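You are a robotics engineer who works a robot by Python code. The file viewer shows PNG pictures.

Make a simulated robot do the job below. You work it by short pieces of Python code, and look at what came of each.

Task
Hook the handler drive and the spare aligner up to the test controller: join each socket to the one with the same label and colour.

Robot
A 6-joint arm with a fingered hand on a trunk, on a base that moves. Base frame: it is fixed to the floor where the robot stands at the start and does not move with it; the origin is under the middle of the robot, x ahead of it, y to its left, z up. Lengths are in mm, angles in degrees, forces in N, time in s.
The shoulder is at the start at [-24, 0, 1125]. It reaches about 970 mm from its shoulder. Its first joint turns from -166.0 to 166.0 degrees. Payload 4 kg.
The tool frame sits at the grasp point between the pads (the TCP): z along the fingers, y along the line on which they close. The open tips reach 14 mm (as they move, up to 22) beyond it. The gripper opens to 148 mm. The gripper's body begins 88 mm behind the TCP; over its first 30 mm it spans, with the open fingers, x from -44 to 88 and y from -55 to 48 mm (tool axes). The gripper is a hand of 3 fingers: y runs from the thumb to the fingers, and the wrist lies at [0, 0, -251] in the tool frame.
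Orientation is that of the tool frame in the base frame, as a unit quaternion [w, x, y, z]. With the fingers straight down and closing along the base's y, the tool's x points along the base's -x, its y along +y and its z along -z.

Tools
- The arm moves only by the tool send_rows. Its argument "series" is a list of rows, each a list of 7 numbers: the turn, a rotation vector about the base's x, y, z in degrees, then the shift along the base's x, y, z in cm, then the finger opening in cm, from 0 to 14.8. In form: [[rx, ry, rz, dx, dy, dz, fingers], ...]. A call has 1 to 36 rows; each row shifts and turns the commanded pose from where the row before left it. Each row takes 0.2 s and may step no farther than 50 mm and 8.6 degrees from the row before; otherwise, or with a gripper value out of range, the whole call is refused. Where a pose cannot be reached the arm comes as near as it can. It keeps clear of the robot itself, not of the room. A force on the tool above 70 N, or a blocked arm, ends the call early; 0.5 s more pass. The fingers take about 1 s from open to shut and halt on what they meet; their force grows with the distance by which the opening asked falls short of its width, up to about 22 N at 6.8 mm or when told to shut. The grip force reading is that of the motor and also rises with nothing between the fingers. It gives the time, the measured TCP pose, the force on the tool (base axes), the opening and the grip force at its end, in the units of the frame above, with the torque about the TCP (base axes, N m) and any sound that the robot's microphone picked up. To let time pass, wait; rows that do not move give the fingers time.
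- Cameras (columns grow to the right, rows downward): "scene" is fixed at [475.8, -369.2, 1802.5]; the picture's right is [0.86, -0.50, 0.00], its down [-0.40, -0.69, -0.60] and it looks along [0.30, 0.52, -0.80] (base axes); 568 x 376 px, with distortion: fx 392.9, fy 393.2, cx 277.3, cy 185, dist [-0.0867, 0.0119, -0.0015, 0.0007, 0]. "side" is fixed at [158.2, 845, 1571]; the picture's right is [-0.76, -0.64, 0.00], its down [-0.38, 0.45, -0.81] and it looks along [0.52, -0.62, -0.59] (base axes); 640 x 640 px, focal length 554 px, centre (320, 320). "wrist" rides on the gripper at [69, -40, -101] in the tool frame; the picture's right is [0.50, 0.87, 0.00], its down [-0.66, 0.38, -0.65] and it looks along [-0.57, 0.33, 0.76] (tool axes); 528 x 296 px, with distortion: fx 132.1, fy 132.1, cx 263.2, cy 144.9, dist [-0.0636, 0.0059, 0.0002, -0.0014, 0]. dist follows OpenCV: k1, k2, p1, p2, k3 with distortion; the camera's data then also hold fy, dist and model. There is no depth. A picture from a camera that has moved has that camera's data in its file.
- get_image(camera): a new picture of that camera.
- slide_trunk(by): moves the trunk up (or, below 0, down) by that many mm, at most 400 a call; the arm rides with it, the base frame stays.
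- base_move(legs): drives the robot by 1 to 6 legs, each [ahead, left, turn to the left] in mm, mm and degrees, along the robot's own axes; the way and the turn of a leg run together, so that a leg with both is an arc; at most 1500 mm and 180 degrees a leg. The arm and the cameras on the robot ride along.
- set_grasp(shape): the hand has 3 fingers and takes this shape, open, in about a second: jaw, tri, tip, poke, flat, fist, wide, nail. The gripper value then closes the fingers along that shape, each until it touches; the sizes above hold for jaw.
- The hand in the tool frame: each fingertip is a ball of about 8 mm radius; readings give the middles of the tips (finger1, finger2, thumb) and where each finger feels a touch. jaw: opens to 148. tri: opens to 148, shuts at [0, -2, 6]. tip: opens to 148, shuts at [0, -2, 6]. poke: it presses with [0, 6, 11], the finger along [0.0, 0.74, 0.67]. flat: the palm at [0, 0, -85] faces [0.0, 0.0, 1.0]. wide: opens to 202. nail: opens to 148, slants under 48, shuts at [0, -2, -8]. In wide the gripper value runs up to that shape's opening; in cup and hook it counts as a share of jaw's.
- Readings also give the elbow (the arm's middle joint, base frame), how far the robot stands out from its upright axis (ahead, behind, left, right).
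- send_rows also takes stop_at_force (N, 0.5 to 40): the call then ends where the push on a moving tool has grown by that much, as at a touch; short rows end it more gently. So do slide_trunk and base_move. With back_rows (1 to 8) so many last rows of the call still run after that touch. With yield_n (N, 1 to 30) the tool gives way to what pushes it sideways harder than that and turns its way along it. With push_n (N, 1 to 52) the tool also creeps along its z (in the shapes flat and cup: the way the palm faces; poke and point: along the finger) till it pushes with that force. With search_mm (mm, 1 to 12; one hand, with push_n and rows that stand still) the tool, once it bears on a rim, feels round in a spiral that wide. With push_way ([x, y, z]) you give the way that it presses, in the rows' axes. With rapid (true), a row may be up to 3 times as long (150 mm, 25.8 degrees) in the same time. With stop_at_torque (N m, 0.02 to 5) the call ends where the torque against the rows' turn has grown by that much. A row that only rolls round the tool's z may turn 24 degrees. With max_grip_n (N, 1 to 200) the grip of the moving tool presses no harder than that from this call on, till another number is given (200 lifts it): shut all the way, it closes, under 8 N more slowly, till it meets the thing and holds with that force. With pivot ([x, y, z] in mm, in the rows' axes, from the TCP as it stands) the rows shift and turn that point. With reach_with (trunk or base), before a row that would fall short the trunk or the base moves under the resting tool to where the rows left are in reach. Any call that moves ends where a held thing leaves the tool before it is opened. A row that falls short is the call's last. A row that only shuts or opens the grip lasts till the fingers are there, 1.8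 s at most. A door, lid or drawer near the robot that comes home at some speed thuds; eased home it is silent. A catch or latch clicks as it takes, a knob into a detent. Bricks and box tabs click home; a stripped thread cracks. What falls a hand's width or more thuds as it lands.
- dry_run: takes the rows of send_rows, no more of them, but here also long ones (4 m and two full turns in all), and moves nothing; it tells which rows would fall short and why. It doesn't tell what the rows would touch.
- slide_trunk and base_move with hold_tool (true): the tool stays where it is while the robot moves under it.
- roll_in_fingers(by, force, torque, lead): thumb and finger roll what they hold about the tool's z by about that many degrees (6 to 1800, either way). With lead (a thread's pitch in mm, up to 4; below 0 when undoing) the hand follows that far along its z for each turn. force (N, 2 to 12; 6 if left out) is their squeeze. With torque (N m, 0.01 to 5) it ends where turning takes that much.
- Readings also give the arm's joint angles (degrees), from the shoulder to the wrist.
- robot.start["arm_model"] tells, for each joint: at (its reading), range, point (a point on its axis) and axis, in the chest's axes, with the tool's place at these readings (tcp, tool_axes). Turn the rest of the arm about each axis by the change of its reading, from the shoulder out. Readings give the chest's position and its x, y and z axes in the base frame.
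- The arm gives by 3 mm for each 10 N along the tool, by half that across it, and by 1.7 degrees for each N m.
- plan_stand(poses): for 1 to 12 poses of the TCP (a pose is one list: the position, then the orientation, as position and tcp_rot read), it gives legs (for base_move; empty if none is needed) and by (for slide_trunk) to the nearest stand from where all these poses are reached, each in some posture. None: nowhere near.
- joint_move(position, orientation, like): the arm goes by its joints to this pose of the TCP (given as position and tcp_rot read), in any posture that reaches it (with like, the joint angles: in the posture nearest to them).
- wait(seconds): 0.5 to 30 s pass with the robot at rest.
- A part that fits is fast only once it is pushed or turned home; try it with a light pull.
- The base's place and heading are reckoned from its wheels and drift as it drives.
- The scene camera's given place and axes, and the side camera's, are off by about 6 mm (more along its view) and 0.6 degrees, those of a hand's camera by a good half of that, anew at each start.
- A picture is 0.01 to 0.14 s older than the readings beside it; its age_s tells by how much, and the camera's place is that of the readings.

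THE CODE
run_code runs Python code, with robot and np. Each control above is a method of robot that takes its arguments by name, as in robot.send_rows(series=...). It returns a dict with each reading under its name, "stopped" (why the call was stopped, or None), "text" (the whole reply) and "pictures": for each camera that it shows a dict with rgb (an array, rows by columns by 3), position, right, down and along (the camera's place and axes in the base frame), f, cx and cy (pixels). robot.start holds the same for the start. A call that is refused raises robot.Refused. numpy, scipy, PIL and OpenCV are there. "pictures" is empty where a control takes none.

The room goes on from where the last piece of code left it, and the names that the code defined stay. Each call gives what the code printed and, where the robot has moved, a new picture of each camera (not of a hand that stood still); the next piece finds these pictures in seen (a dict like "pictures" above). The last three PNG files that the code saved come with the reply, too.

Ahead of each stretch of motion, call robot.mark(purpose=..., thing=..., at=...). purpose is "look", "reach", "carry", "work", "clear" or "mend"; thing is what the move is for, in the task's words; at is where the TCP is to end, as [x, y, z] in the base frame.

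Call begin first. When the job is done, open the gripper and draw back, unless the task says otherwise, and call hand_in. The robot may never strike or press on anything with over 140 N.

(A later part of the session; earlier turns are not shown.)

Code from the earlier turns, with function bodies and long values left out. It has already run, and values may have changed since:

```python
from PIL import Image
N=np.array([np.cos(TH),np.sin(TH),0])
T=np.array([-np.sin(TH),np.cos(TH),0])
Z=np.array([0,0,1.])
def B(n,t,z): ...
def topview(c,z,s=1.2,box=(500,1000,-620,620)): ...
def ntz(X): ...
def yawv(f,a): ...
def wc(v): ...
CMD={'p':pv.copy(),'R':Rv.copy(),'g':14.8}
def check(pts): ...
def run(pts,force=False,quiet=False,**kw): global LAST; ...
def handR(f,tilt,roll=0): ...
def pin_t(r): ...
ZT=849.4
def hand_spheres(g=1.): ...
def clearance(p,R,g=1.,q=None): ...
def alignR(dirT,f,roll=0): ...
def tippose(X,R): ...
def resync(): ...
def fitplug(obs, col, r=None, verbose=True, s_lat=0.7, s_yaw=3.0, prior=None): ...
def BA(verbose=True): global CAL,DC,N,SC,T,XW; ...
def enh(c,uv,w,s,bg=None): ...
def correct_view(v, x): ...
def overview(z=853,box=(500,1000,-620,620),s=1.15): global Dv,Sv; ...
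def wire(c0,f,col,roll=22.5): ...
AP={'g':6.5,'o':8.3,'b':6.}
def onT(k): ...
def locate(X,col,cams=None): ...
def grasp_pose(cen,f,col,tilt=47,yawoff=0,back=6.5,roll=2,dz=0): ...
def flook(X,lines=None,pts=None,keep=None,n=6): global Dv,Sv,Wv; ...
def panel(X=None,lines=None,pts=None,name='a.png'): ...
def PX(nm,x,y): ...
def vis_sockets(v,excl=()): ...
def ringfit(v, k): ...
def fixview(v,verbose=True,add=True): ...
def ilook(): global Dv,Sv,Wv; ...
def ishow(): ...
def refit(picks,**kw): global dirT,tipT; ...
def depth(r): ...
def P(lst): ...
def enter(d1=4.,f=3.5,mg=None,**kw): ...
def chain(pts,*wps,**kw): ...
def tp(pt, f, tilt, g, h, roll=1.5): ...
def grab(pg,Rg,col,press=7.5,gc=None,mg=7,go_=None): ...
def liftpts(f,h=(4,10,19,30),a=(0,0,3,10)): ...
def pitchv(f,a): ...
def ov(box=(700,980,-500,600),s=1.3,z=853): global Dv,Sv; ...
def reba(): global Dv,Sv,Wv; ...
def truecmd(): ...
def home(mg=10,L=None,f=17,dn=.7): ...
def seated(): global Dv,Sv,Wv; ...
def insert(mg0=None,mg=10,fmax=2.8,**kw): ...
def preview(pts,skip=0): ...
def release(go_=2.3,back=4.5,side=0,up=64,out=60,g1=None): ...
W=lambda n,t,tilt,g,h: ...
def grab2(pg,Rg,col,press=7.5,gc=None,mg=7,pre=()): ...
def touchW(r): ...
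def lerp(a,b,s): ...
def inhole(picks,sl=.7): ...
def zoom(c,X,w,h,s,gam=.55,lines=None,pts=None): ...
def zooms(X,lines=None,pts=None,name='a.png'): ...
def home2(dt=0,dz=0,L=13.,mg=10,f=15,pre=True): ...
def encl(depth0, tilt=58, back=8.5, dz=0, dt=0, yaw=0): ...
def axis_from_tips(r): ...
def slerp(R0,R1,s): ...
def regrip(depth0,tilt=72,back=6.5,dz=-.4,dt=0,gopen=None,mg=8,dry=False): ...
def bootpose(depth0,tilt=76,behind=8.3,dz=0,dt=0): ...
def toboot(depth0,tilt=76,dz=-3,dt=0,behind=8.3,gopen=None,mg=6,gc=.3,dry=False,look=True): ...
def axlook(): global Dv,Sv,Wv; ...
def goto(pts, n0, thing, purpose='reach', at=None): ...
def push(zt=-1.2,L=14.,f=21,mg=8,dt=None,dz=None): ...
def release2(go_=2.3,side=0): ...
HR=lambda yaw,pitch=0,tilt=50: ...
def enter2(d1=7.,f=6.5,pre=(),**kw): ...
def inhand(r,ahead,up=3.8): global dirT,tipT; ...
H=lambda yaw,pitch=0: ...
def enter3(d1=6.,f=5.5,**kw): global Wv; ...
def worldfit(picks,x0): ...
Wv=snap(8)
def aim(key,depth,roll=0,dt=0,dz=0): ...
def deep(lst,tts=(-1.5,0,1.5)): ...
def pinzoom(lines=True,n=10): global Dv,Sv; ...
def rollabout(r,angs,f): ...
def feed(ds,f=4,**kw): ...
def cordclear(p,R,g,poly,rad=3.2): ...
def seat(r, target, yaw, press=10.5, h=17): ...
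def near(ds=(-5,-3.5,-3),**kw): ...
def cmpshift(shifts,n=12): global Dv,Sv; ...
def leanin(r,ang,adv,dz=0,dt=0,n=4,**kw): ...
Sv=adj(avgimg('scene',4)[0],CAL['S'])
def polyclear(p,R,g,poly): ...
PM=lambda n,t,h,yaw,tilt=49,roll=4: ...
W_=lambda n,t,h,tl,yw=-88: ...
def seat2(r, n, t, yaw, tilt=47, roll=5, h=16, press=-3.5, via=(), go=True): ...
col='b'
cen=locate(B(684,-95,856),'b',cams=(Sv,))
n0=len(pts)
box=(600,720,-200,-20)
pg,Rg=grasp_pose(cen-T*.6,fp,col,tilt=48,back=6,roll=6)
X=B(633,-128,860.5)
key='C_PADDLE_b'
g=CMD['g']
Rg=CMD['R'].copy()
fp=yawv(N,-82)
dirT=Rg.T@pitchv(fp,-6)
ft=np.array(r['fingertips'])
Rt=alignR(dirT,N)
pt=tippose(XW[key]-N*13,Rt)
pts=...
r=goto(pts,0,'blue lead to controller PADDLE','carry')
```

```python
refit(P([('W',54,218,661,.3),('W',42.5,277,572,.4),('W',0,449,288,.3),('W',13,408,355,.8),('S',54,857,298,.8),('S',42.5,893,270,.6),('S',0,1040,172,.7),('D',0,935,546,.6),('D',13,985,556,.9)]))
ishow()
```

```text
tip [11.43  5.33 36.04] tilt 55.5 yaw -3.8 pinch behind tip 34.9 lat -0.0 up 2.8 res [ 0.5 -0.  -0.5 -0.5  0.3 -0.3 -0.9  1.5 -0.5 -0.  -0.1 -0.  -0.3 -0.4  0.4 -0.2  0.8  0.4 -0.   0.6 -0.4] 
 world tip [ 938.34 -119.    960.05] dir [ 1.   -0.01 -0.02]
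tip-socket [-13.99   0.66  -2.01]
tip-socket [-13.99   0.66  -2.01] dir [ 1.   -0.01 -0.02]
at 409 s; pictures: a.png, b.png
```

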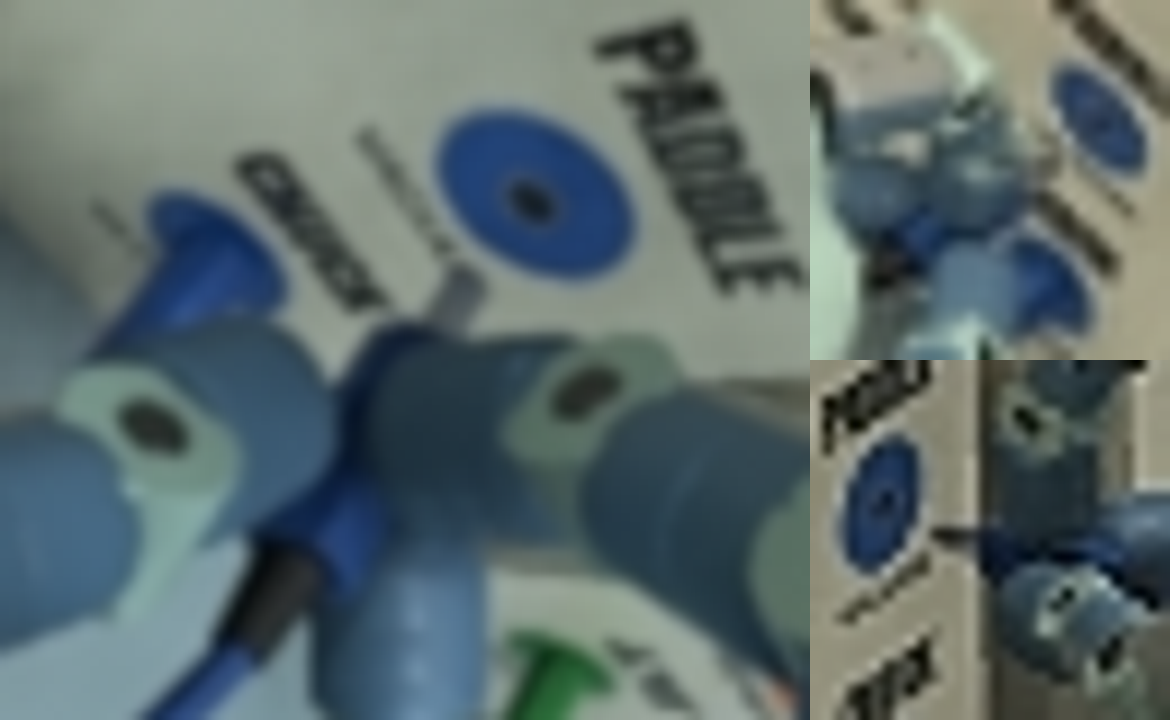

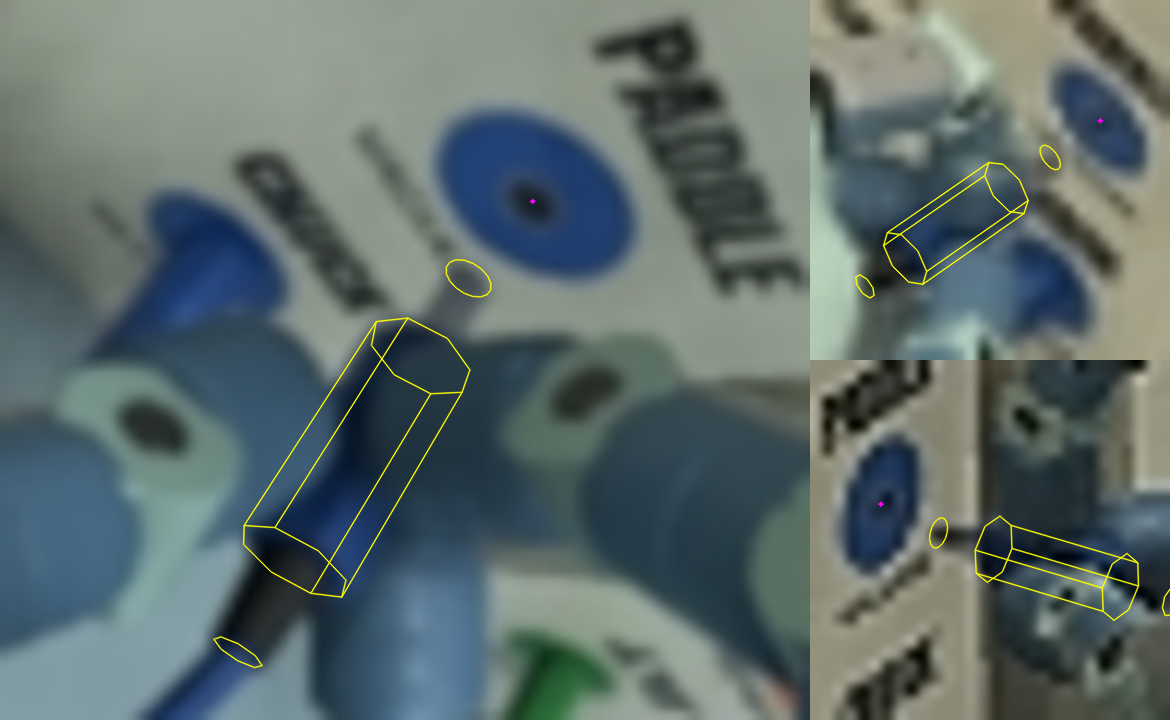

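```python
r=near((-9,-5,-3),dz=-.2)
```

```text
t 409.5 ntz [ 911.12 -118.56  972.2 ] err [-1.39 -0.24  0.29] [-0.07  0.15 -0.04] F [ 0.58 -0.18 -0.5 ] M [-0.01, -0.02, 0.0] gap 13.6 4.9 q [8.0, 27.1, 0.0, 120.3, -19.0, -31.3, 70.7] 
  tips [[8.3, 3.9, 3.5], [-10.9, 8.8, 6.1], [0.2, -12.6, 6.1]] ['touch: [[3.0, 1.7, 7.5], [-8.0, 4.6, 4.9], [-3.4, -7.4, 5.8]]', "joints allow a turn about the tool's z of: [100.0, -240.0]"] stopped: None
C_TURN_o [-0.01  1.33] 13.4 48; C_PADDLE_b [0.48 1.43] 13.4 32; 
 true-cmd [-0.99 -0.43 -0.58] rot [-0.02 -0.02 -0.01] rms 0.13
tip-socket [-4.02 -0.45 -0.88] dir [ 1. -0. -0.]
at 409 s; pictures: scene, wrist, side, b.png, a.png
```

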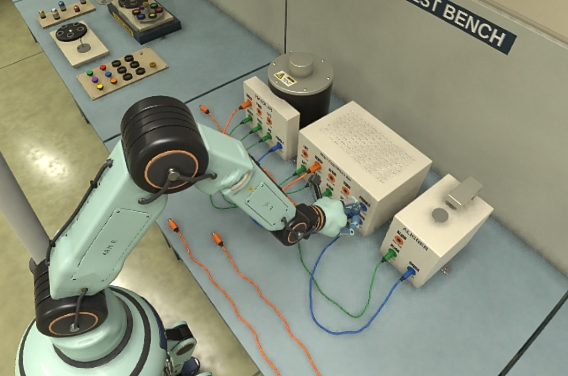

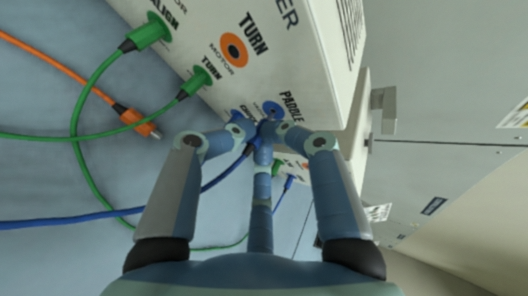

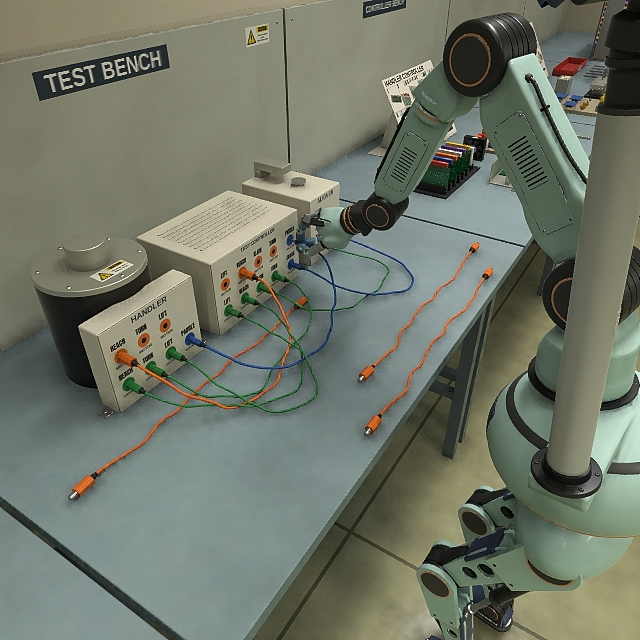

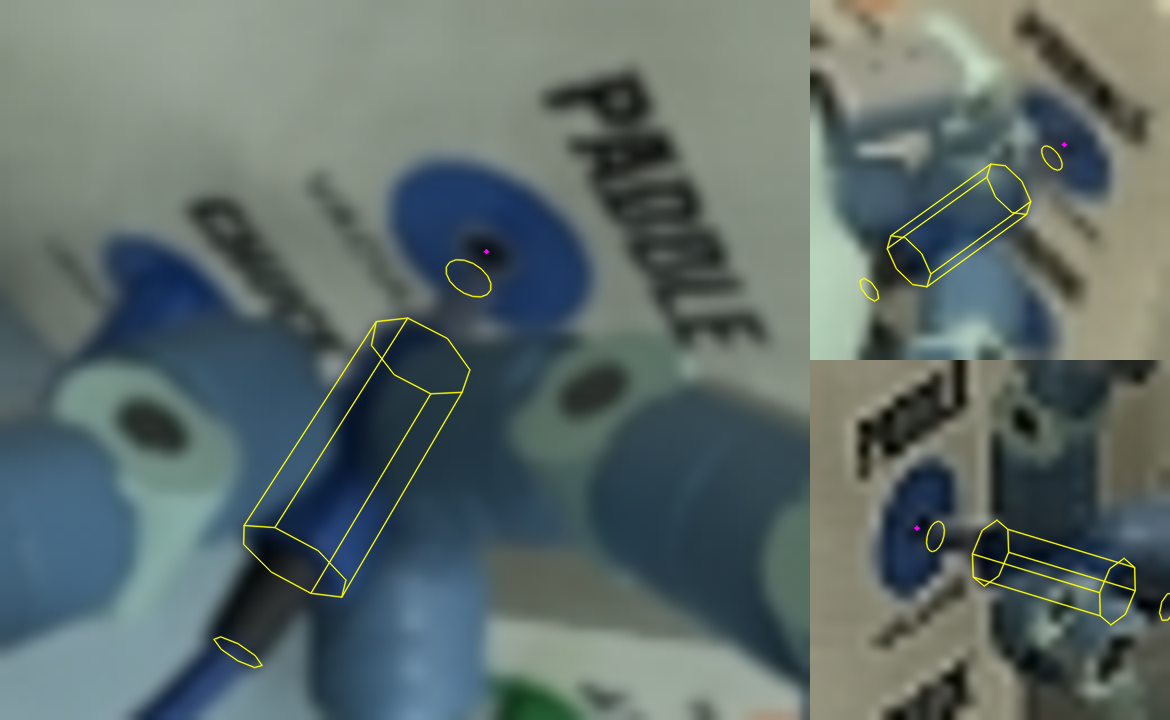

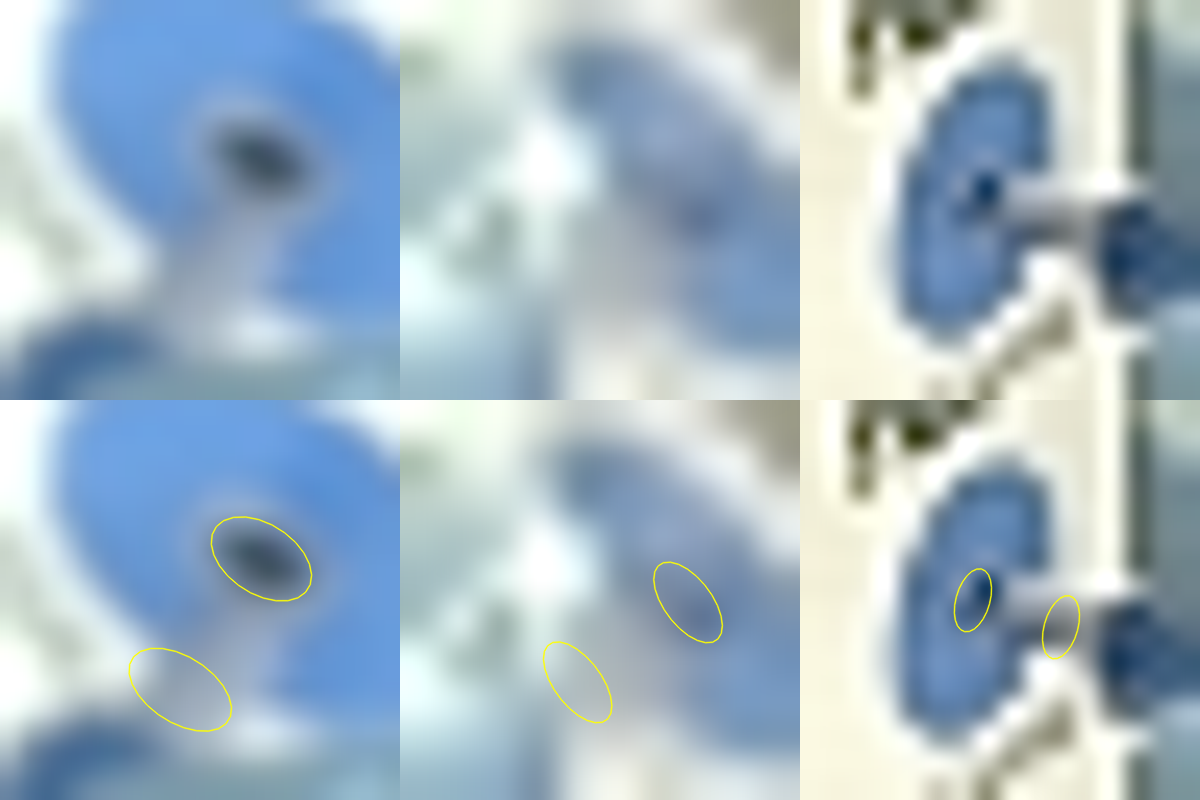

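```python
r=feed((-2.4,-.8,.8,2.4,4,5.4,6.8,7.6,7.6),f=4.5,dz=-.55,dt=-.3)
```

```text
t 411.6 ntz [ 921.32 -118.5   973.7 ] err [-1.8   0.12  2.14] [-0.22  0.08 -0.25] F [0.13 0.19 0.  ] M [-0.01, -0.1, -0.01] gap 14.6 7.2 q [7.8, 27.8, 0.0, 118.5, -19.2, -30.3, 71.1] 
  tips [[8.3, 3.9, 3.5], [-10.1, 9.7, 4.8], [-0.6, -12.7, 4.9]] ['touch: [[4.3, 3.9, 10.3], [-7.6, 3.9, 4.1], [-2.5, -8.5, 5.5]]', "joints allow a turn about the tool's z of: [100.0, -240.0]", "stopped in row 8: the force on the tool changed by as much as was asked; the commanded pose now lies on the row's line, as far along as the tool got"] stopped: stopped in row 8: the force on the tool changed by as much as was asked; the commanded pose now lies on the row's line, as far along as the tool got

 true-cmd [-0.39 -0.7   0.43] rot [-0.01 -0.    0.01] rms 0.2
hand says [ 5.4  -1.08 -0.16]
at 412 s; pictures: scene, wrist, side, a.png
```

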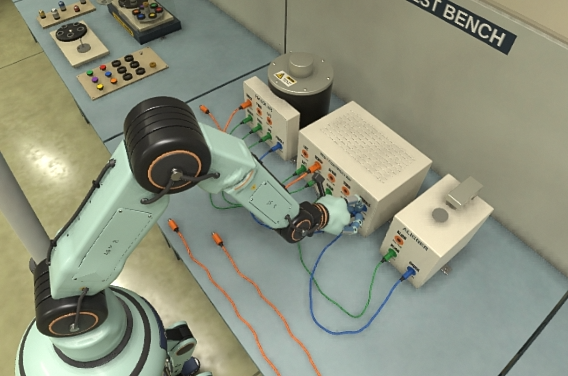

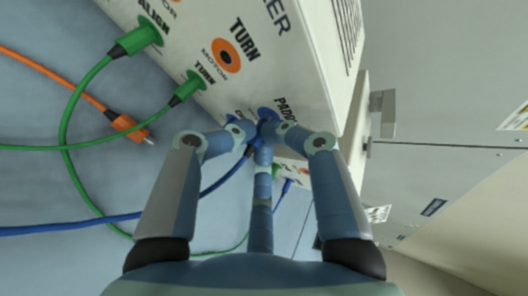

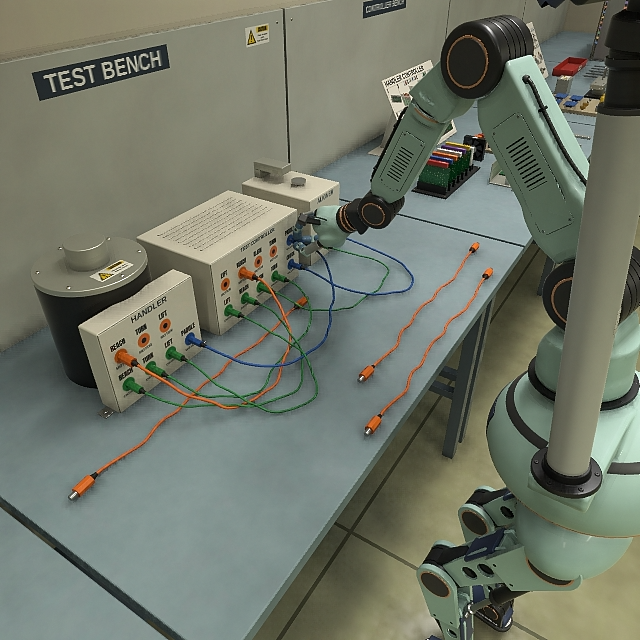

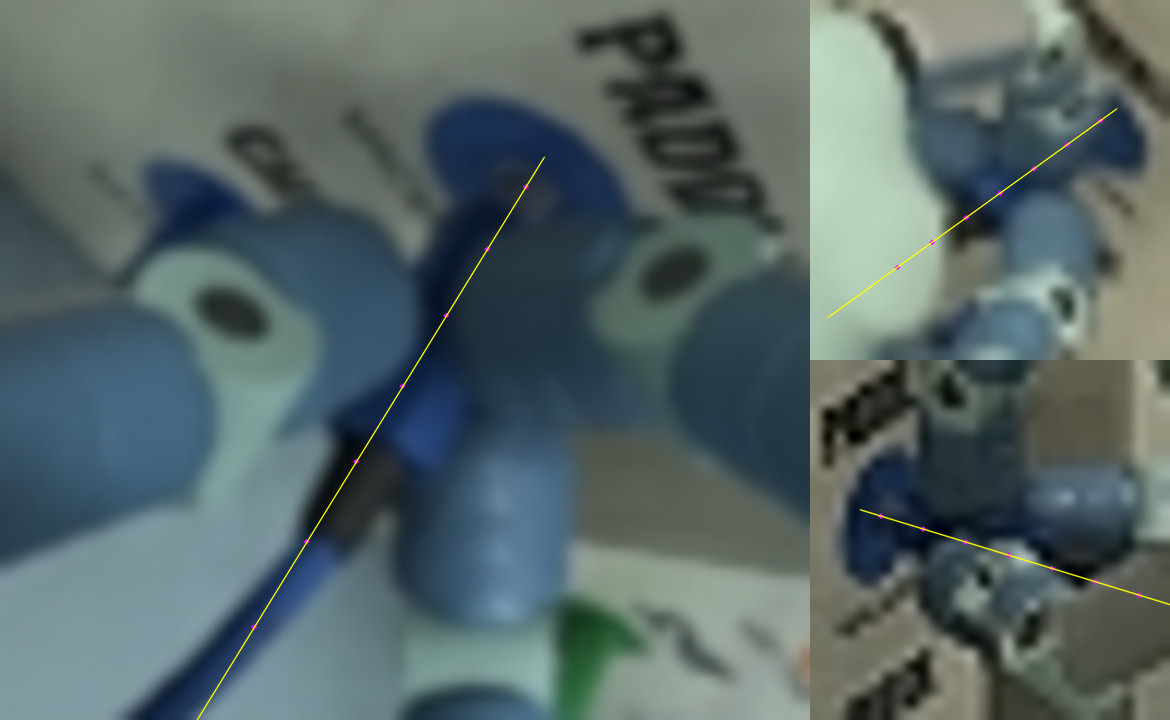

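```python
r=toboot(4.8,dz=-2.2,dt=0.3,mg=5.5)
```

```text
shift [-17.97  -0.04  -9.97]
True 13.029027436719172 [ 12.  39. 125. -20. -68.  65.] ((28.5, 'C', 5), (86.7, 11))
t 414.6 ntz [ 901.72 -118.73  963.3 ] err [-1.24  0.63  1.28] [-0.07  0.1  -0.17] F [-1.2   0.06  1.2 ] M [-0.01, 0.0, 0.01] gap 7.3 4.2 q [11.6, 38.1, 0.0, 125.8, -19.9, -68.2, 64.5] 
  tips [[7.8, 5.2, 5.2], [-8.9, 5.9, 5.8], [-0.6, -11.7, 5.9]] ['mean force: [-0.17, 0.14, 0.48]', 'touch: [[4.8, 4.2, 11.2], [-5.8, 1.0, 5.8], [-0.7, -5.1, 6.1]]', "joints allow a turn about the tool's z of: [100.0, -230.0]"] stopped: None
[[914.1, -120.0, 966.6], [906.2, -122.5, 957.5], [906.9, -114.7, 958.7]]

 true-cmd [-1.58 -0.17  0.34] rot [-0.03 -0.01 -0.  ] rms 0.66
tips [[-43.6, -0.5, 8.1], [-46.5, -9.4, -5.7], [-46.8, 10.0, -7.3]] circumcentre t,z [ 0.6 -2.4] radius 10.6
at 415 s; pictures: scene, wrist, side, a.png
```

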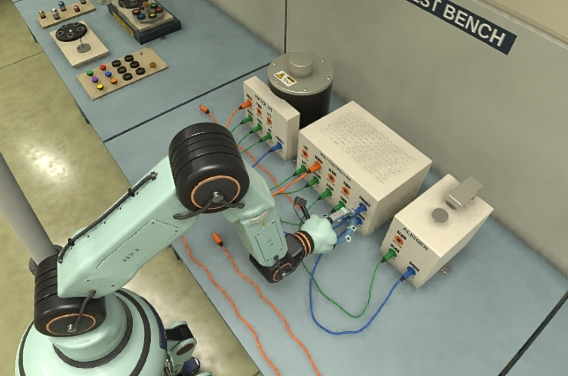

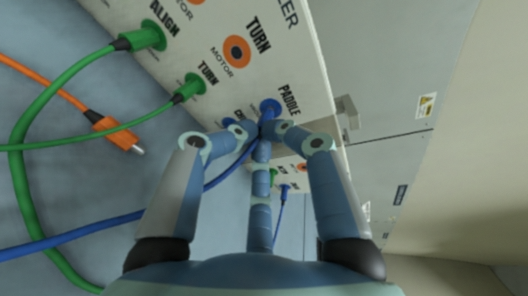

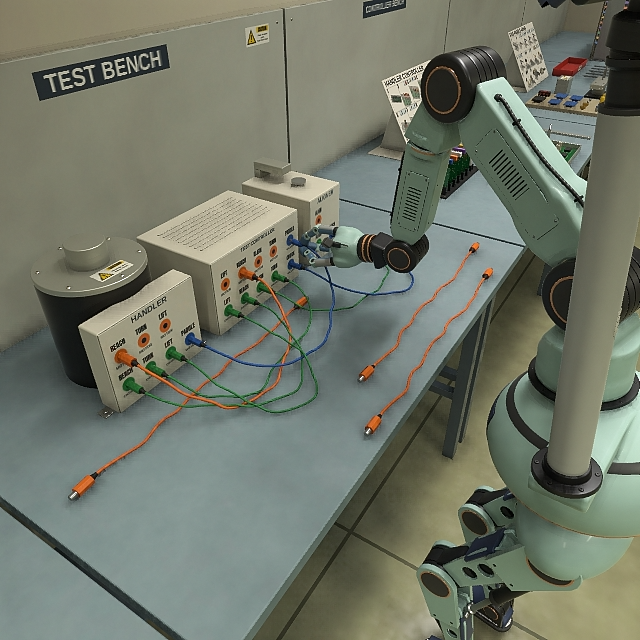

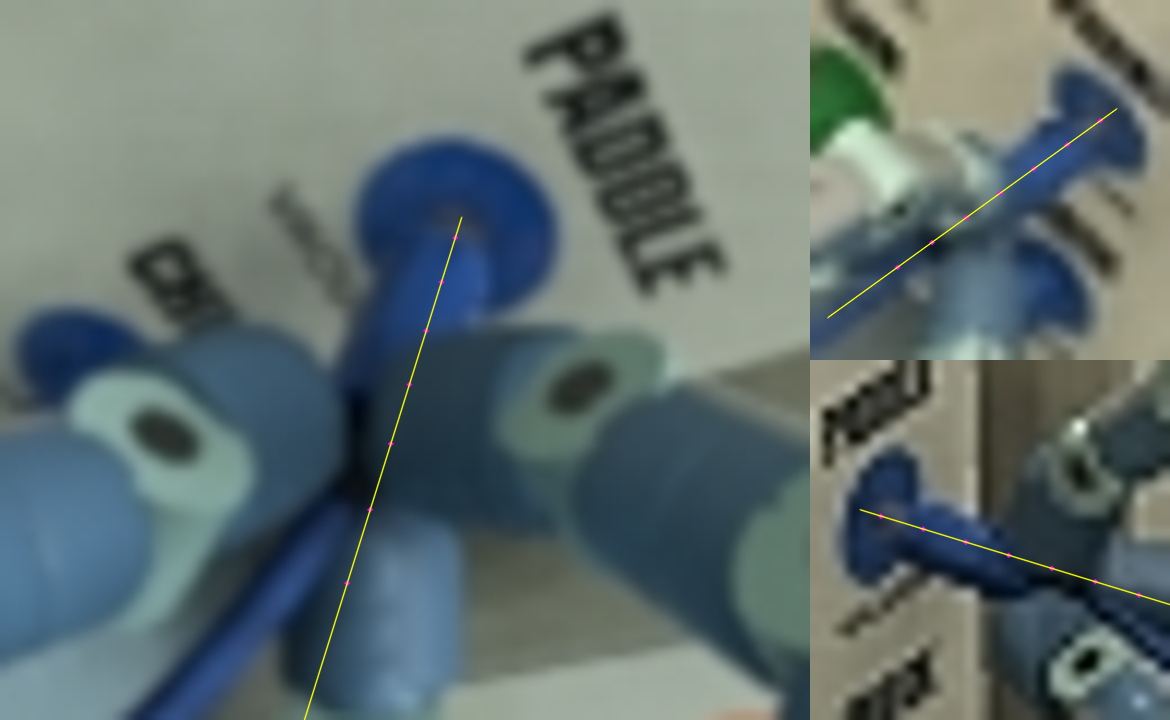

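```python
r=push(dt=-.5,dz=4.6,L=18,f=25)
```

```text
correct -0.5 4.6
t 417.1 ntz [ 911.57 -119.73  969.5 ] err [-9.38  0.13  2.88] [ 0.09  0.11 -0.19] F [-19.49   0.57   3.4 ] M [-0.01, -0.1, 0.0] gap 7.8 8.3 q [11.1, 37.8, 0.0, 123.8, -19.7, -66.0, 65.3] 
  tips [[6.2, 4.0, 3.7], [-8.9, 5.3, 4.8], [0.1, -10.8, 4.6]] ['touch: [[4.5, 2.9, 11.1], [-5.1, 1.5, 5.2], [-1.1, -6.1, 6.0]]', "joints allow a turn about the tool's z of: [100.0, -230.0]", 'heard: snap'] stopped: None
depth [-2.73  0.89 10.85] tips [[-35.4, -0.5, 13.7], [-37.4, -9.1, 1.4], [-37.6, 9.3, 1.2]]

 true-cmd [-4.85 -0.1  -1.02] rot [-0.03 -0.03 -0.03] rms 0.26
tips [[-30.8, -0.7, 9.8], [-32.8, -9.3, -2.5], [-33.1, 9.1, -2.7]] circumcentre t,z [-0.1  0.2] radius 9.6
SNAP 14
at 417 s; pictures: scene, wrist, side, a.png
```

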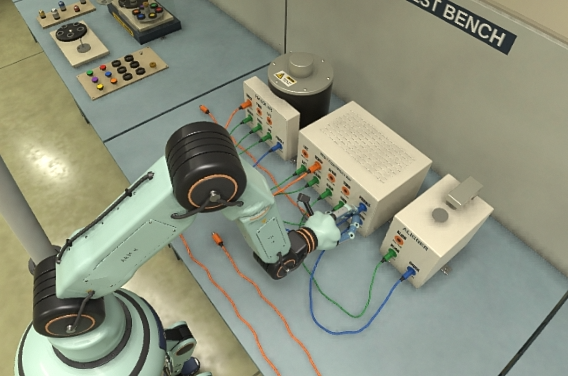

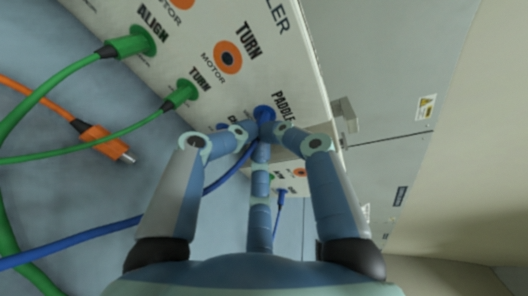

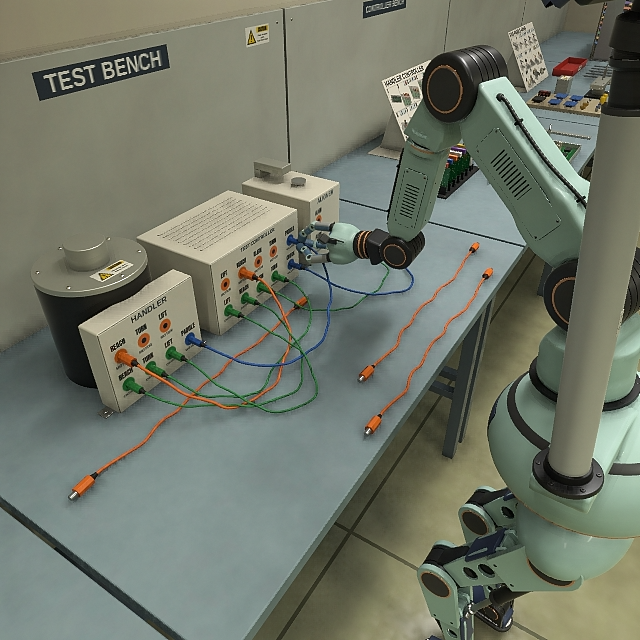

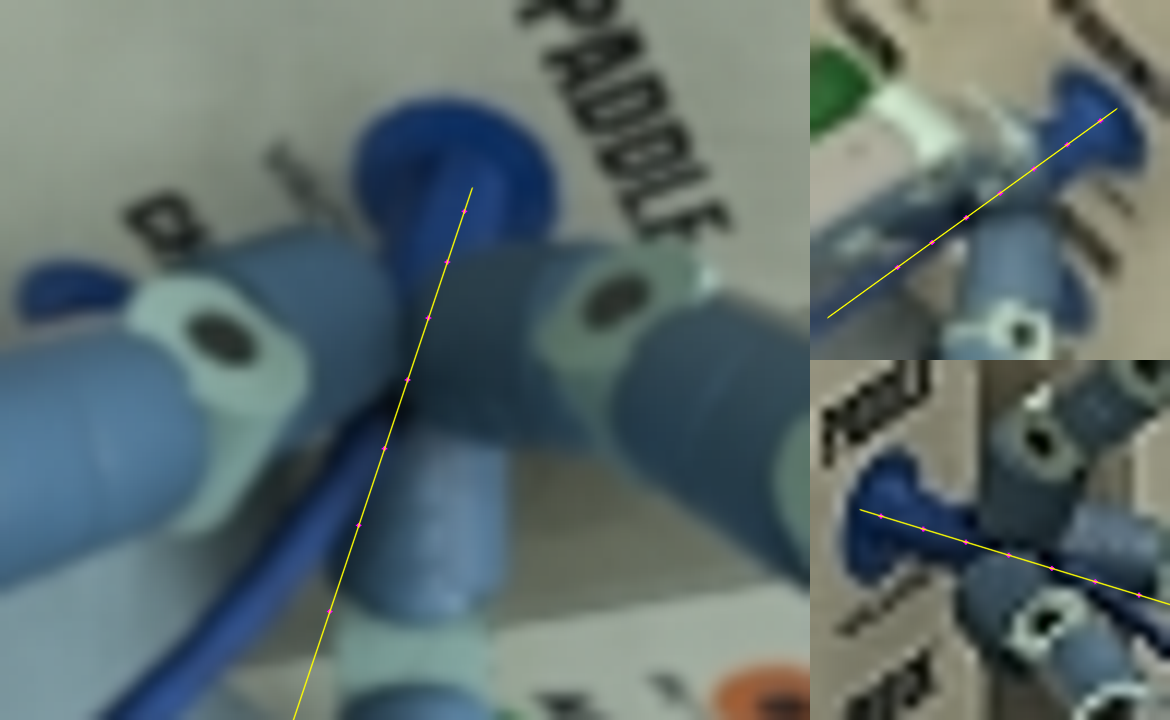

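```python
col='o'; ov(box=(640,960,-120,620),s=1.6)
cen=locate(B(872,553,857),'o'); cen=B(872.5,554.5,ZT+AP['o']); fp=yawv(N,89)
pg,Rg=grasp_pose(cen,fp,col,tilt=44,back=6,roll=4)
oleg=[(952,382,962,9),(922,382,962,9),(911,382,962,3),(875,380,950,3),(830,365,910,3),(790,335,865,3)]
pts=release2(2.3); n0=len(pts)
pts=chain(pts,(B(835,-40,1060),HR(5,0,66),2.6),(B(815,330,1075),HR(45,0,62),2.6),(B(855,515,985),HR(82,0,48),2.6),(pg+Z*48-fp*6,Rg,2.6),(pg+Z*19,Rg,2.6),step=44,astep=7.5)
preview(pts); print(min(polyclear(p,R,g_,oleg) for p,R,g_ in pts+[(pg,Rg,2.6)]))
run(pts[:n0+1],quiet=True); r=goto(pts[n0+1:],0,'orange lead, left plug',at=pg)
flook(cen,lines=wire(cen,fp,col)); print(ntz(Wv['p']),ntz(CMD['p']))
```

```text
[871.59 556.27 858.  ] [871.91 552.81 858.  ] 
rows 28 ok True dq 16 qmin [ -39.   10.   43. -134.  -66.   65.] qmax [ 13.  68. 140. -20. -26. 157.] box (12.3, 'H', 3) end ((12.3, 'H', 3), (17.8, 9)) table (17.8, 9)
(6.9, 3)
t 423.6 ntz [872.91 551.97 890.5 ] err [-0.21  1.79  0.62] [ 0.04  0.23 -0.13] F [-0.44 -0.24 -0.8 ] M [0.03, -0.02, 0.0] gap 25.3 0.0 q [-39.3, 67.4, 0.0, 44.3, -133.6, -49.5, 156.5] 
  tips [[17.8, 10.1, 6.2], [-18.4, 10.0, 5.5], [-0.6, -21.1, 5.3]] ["joints allow a turn about the tool's z of: [10.0, -320.0]"] stopped: None
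[872.91 550.84 890.62] [873.12 550.18 889.88]
at 424 s; pictures: scene, wrist, side, c.png, a.png
```

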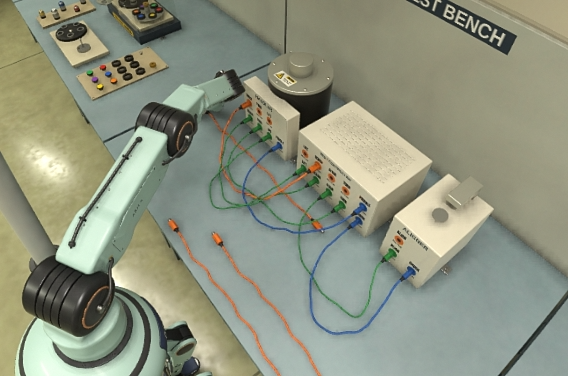

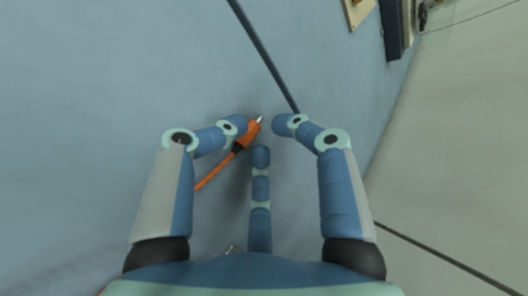

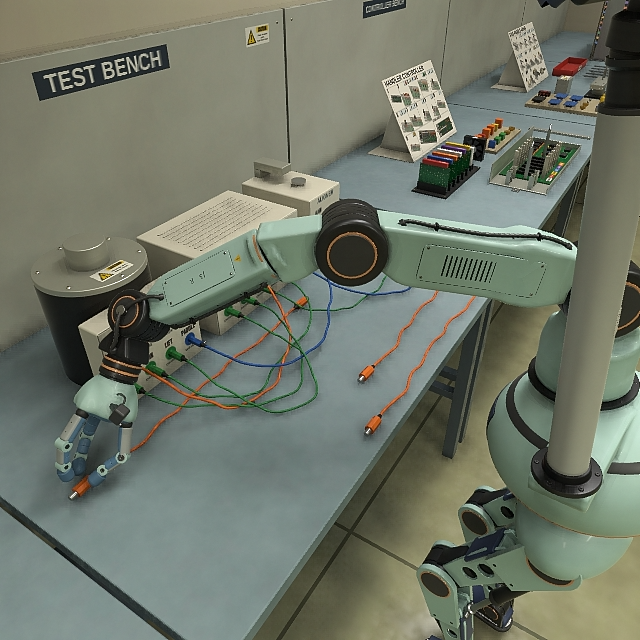

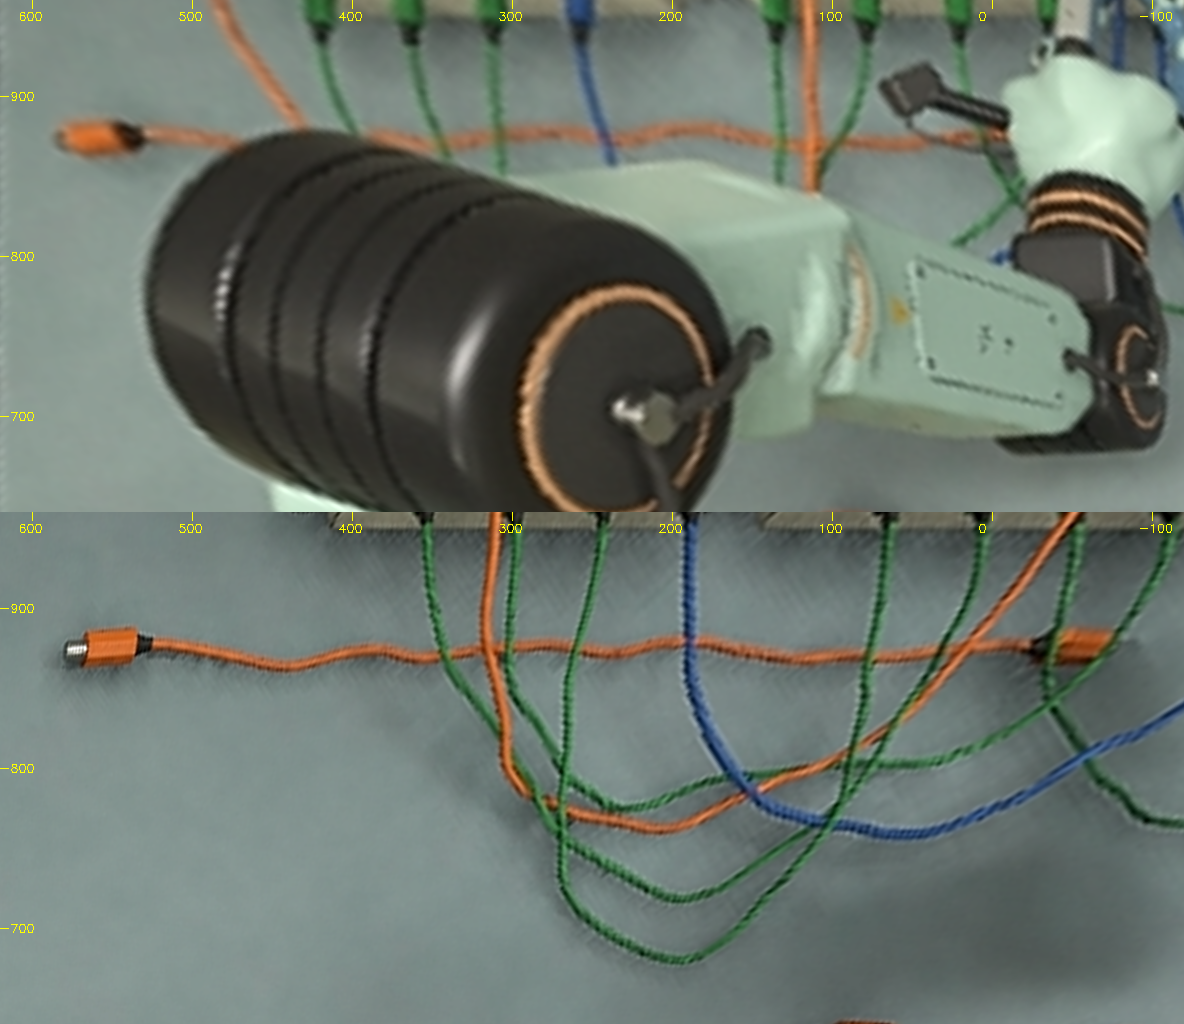

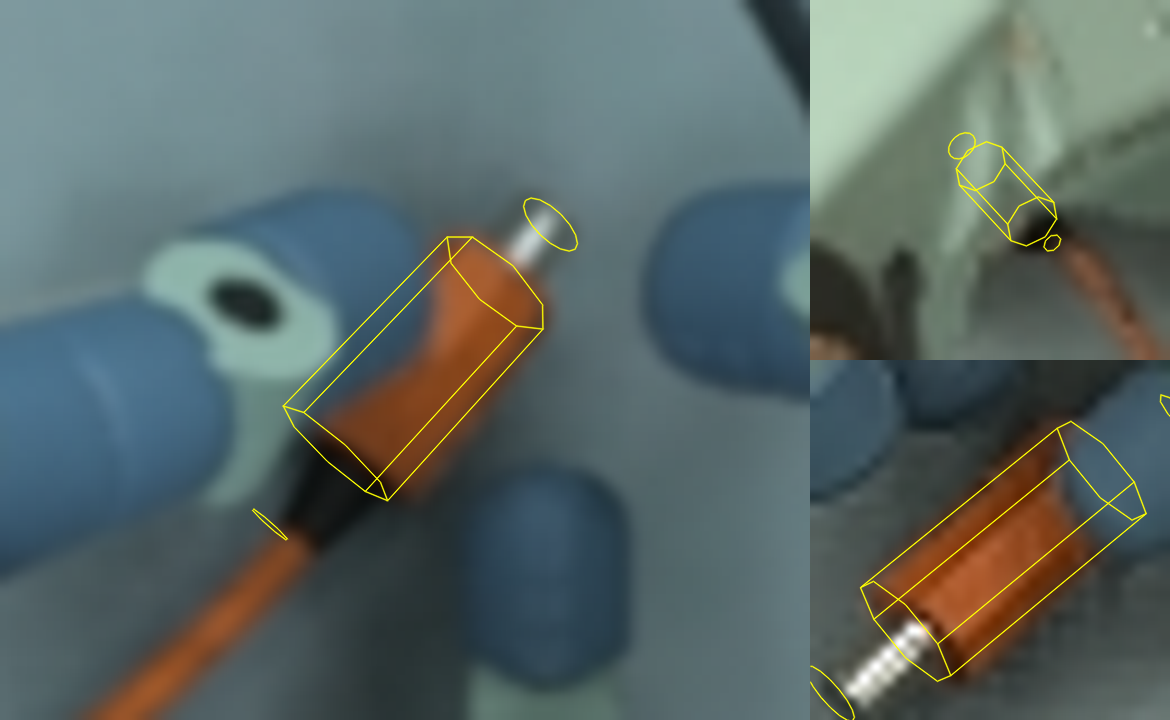

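```python
cen=B(874,555,ZT+AP['o']); fp=yawv(N,93)
pg,Rg=grasp_pose(cen,fp,col,tilt=44,back=6,roll=4,yawoff=-1)
robot.mark(purpose='reach',thing='orange lead, left plug',at=list(map(float,pg)))
r=grab(pg,Rg,col,press=10); print(touchW(r))
flook(cen,lines=wire(cen,fp,col))
g=CMD['g']
def HP(yaw,tilt,roll=2): return handR(yawv(N,yaw),tilt,roll)
ex=chain(liftpts(fp,h=(5,12,22),a=(0,0,2)),(B(868,600,925),HP(88,62),g),(B(850,680,1020),HP(88,84),g),(B(825,735,1150),HP(90,100),g),(B(790,745,1290),HP(92,112),g),(B(745,710,1400),HP(92,120),g),step=34,astep=6.5)
ok,Q,dq=check(ex); print(ok,dq); print(Q.round(0)); print(min(clearance(p,R,g_,q)[0] for (p,R,g_),q in zip(ex,Q)),min(polyclear(p,R,g_,oleg) for p,R,g_ in ex))
```

```text
t 425.6 ntz [873.28 551.72 868.2 ] err [-1.67  1.    7.32] [ 0.47  0.25 -0.23] F [-1.53  0.61  9.8 ] M [0.1, 0.03, -0.02] gap 19.3 6.7 q [-38.6, 73.0, 0.0, 36.5, -134.2, -53.4, 155.6] 
  tips [[11.3, 7.0, 3.4], [-14.0, 9.1, 5.1], [-0.2, -15.3, 5.2]] ['touch: [[9.2, 8.1, 13.4], [-10.9, 3.3, 4.4], [-2.7, -12.5, 7.1]]', "joints allow a turn about the tool's z of: [10.0, -320.0]"] stopped: None
tips [873.82 563.6  875.04 887.52 550.34 858.19 859.56 549.35 859.99] pinch dist 28.0
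[[875.0, 569.7, 866.9], [881.0, 549.5, 859.0], [863.1, 550.3, 857.8]]
True 9.506622710184871
[[ -39.   73.   36. -135.  -54.  156.]
 [ -39.   72.   37. -135.  -54.  156.]
 [ -39.   72.   37. -136.  -54.  157.]
 [ -39.   71.   39. -133.  -53.  155.]
 [ -39.   69.   43. -124.  -49.  148.]
 [ -40.   68.   47. -115.  -47.  141.]
 [ -40.   67.   50. -106.  -46.  133.]
 [ -41.   67.   50.  -98.  -47.  128.]
 [ -42.   68.   49.  -92.  -48.  125.]
 [ -43.   68.   47.  -86.  -49.  122.]
 [ -44.   70.   45.  -80.  -50.  119.]
 [ -45.   70.   43.  -77.  -51.  119.]
 [ -46.   70.   41.  -74.  -52.  118.]
 [ -47.   70.   39.  -72.  -53.  119.]
 [ -48.   70.   36.  -70.  -53.  119.]
 [ -49.   71.   32.  -68.  -53.  121.]
 [ -50.   70.   32.  -66.  -53.  120.]
 [ -51.   68.   33.  -64.  -54.  120.]
 [ -52.   67.   33.  -62.  -54.  119.]
 [ -53.   66.   32.  -61.  -54.  120.]
 [ -53.   64.   32.  -59.  -54.  119.]
 [ -54.   60.   38.  -56.  -56.  116.]
 [ -54.   56.   43.  -53.  -57.  114.]
 [ -55.   52.   48.  -50.  -58.  112.]
 [ -56.   49.   51.  -48.  -59.  110.]
 [ -56.   48.   52.  -48.  -59.  110.]]
(-6.7, 'H', 4) (-1.2, 3)
at 426 s; pictures: scene, wrist, side, a.png
```

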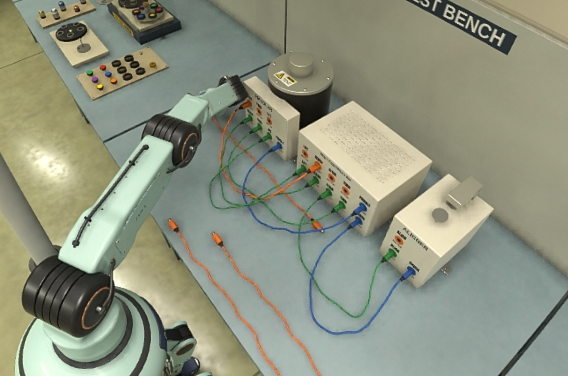

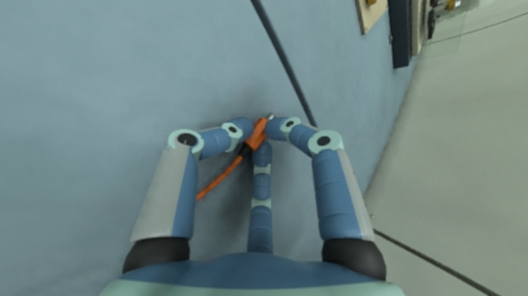

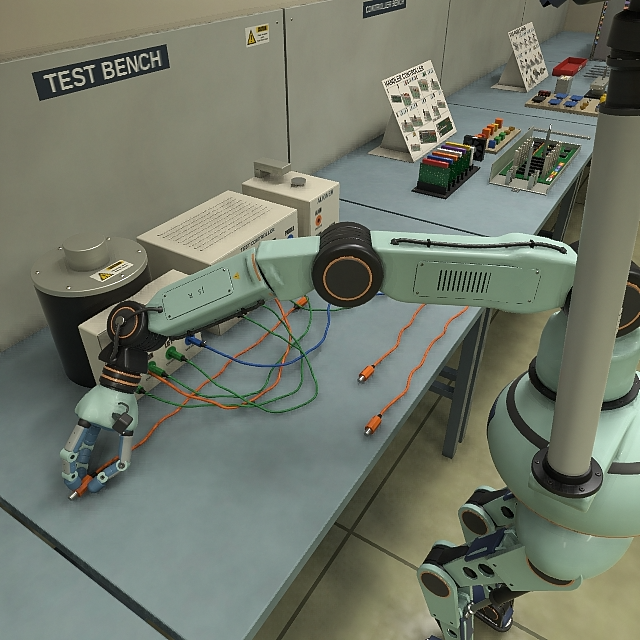

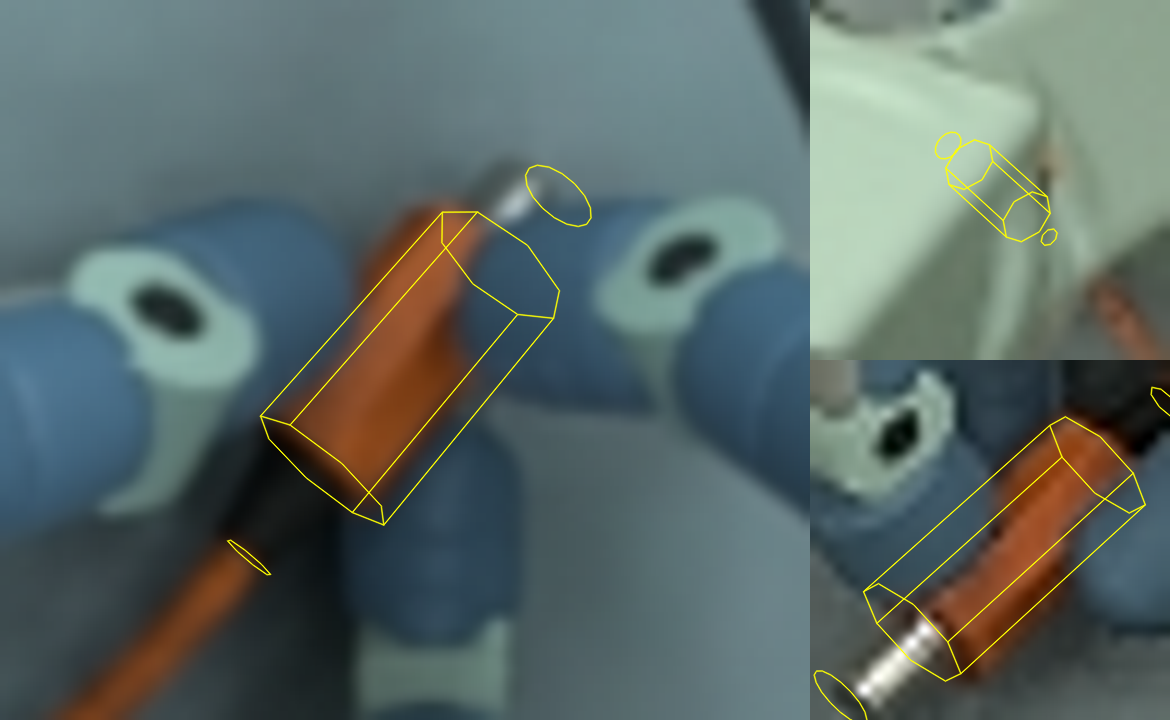

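```python
ex=chain(liftpts(fp,h=(5,12,22),a=(0,0,2)),(B(864,600,935),HP(87,56,0),g),(B(848,675,1030),HP(87,80,0),g),(B(820,725,1160),HP(90,100,0),g),(B(795,732,1260),HP(91,110,0),g),step=32,astep=6.5)
ok,Q,dq=check(ex); print(ok,dq,Q.min(0).round(0),Q.max(0).round(0)); print([clearance(p,R,g_,q)[0][0] for (p,R,g_),q in zip(ex,Q)][:10],min(polyclear(p,R,g_,oleg) for p,R,g_ in ex))
r=goto(ex,0,'orange lead, out from under the others','carry')
ov(box=(640,960,-120,620),s=1.6)
```

```text
True 9.164848125754958 [ -52.   63.   36. -136.  -57.  114.] [-39.  73.  53. -58. -42. 157.]
[-6.7, -4.6, -0.2, 5.5, 20.8, 36.2, 44.8, 48.8, 52.4, 56.0] (-1.2, 3)
t 430.1 ntz [ 792.7   731.47 1261.4 ] err [-2.3  -0.53  1.4 ] [-0.05  0.03 -0.38] F [ 0.34  0.26 -0.2 ] M [-0.03, 0.01, -0.02] gap 18.4 3.1 q [-52.2, 61.8, 0.0, 40.4, -57.9, -56.8, 112.9] 
  tips [[10.5, 5.7, 4.2], [-14.4, 9.4, 4.9], [0.2, -16.8, 6.1]] ['touch: [-, [-11.8, 2.4, 4.7], [-2.8, -10.7, 5.1]]', "joints allow a turn about the tool's z of: [60.0, -280.0]"] stopped: None
at 430 s; pictures: scene, wrist, side, c.png
```

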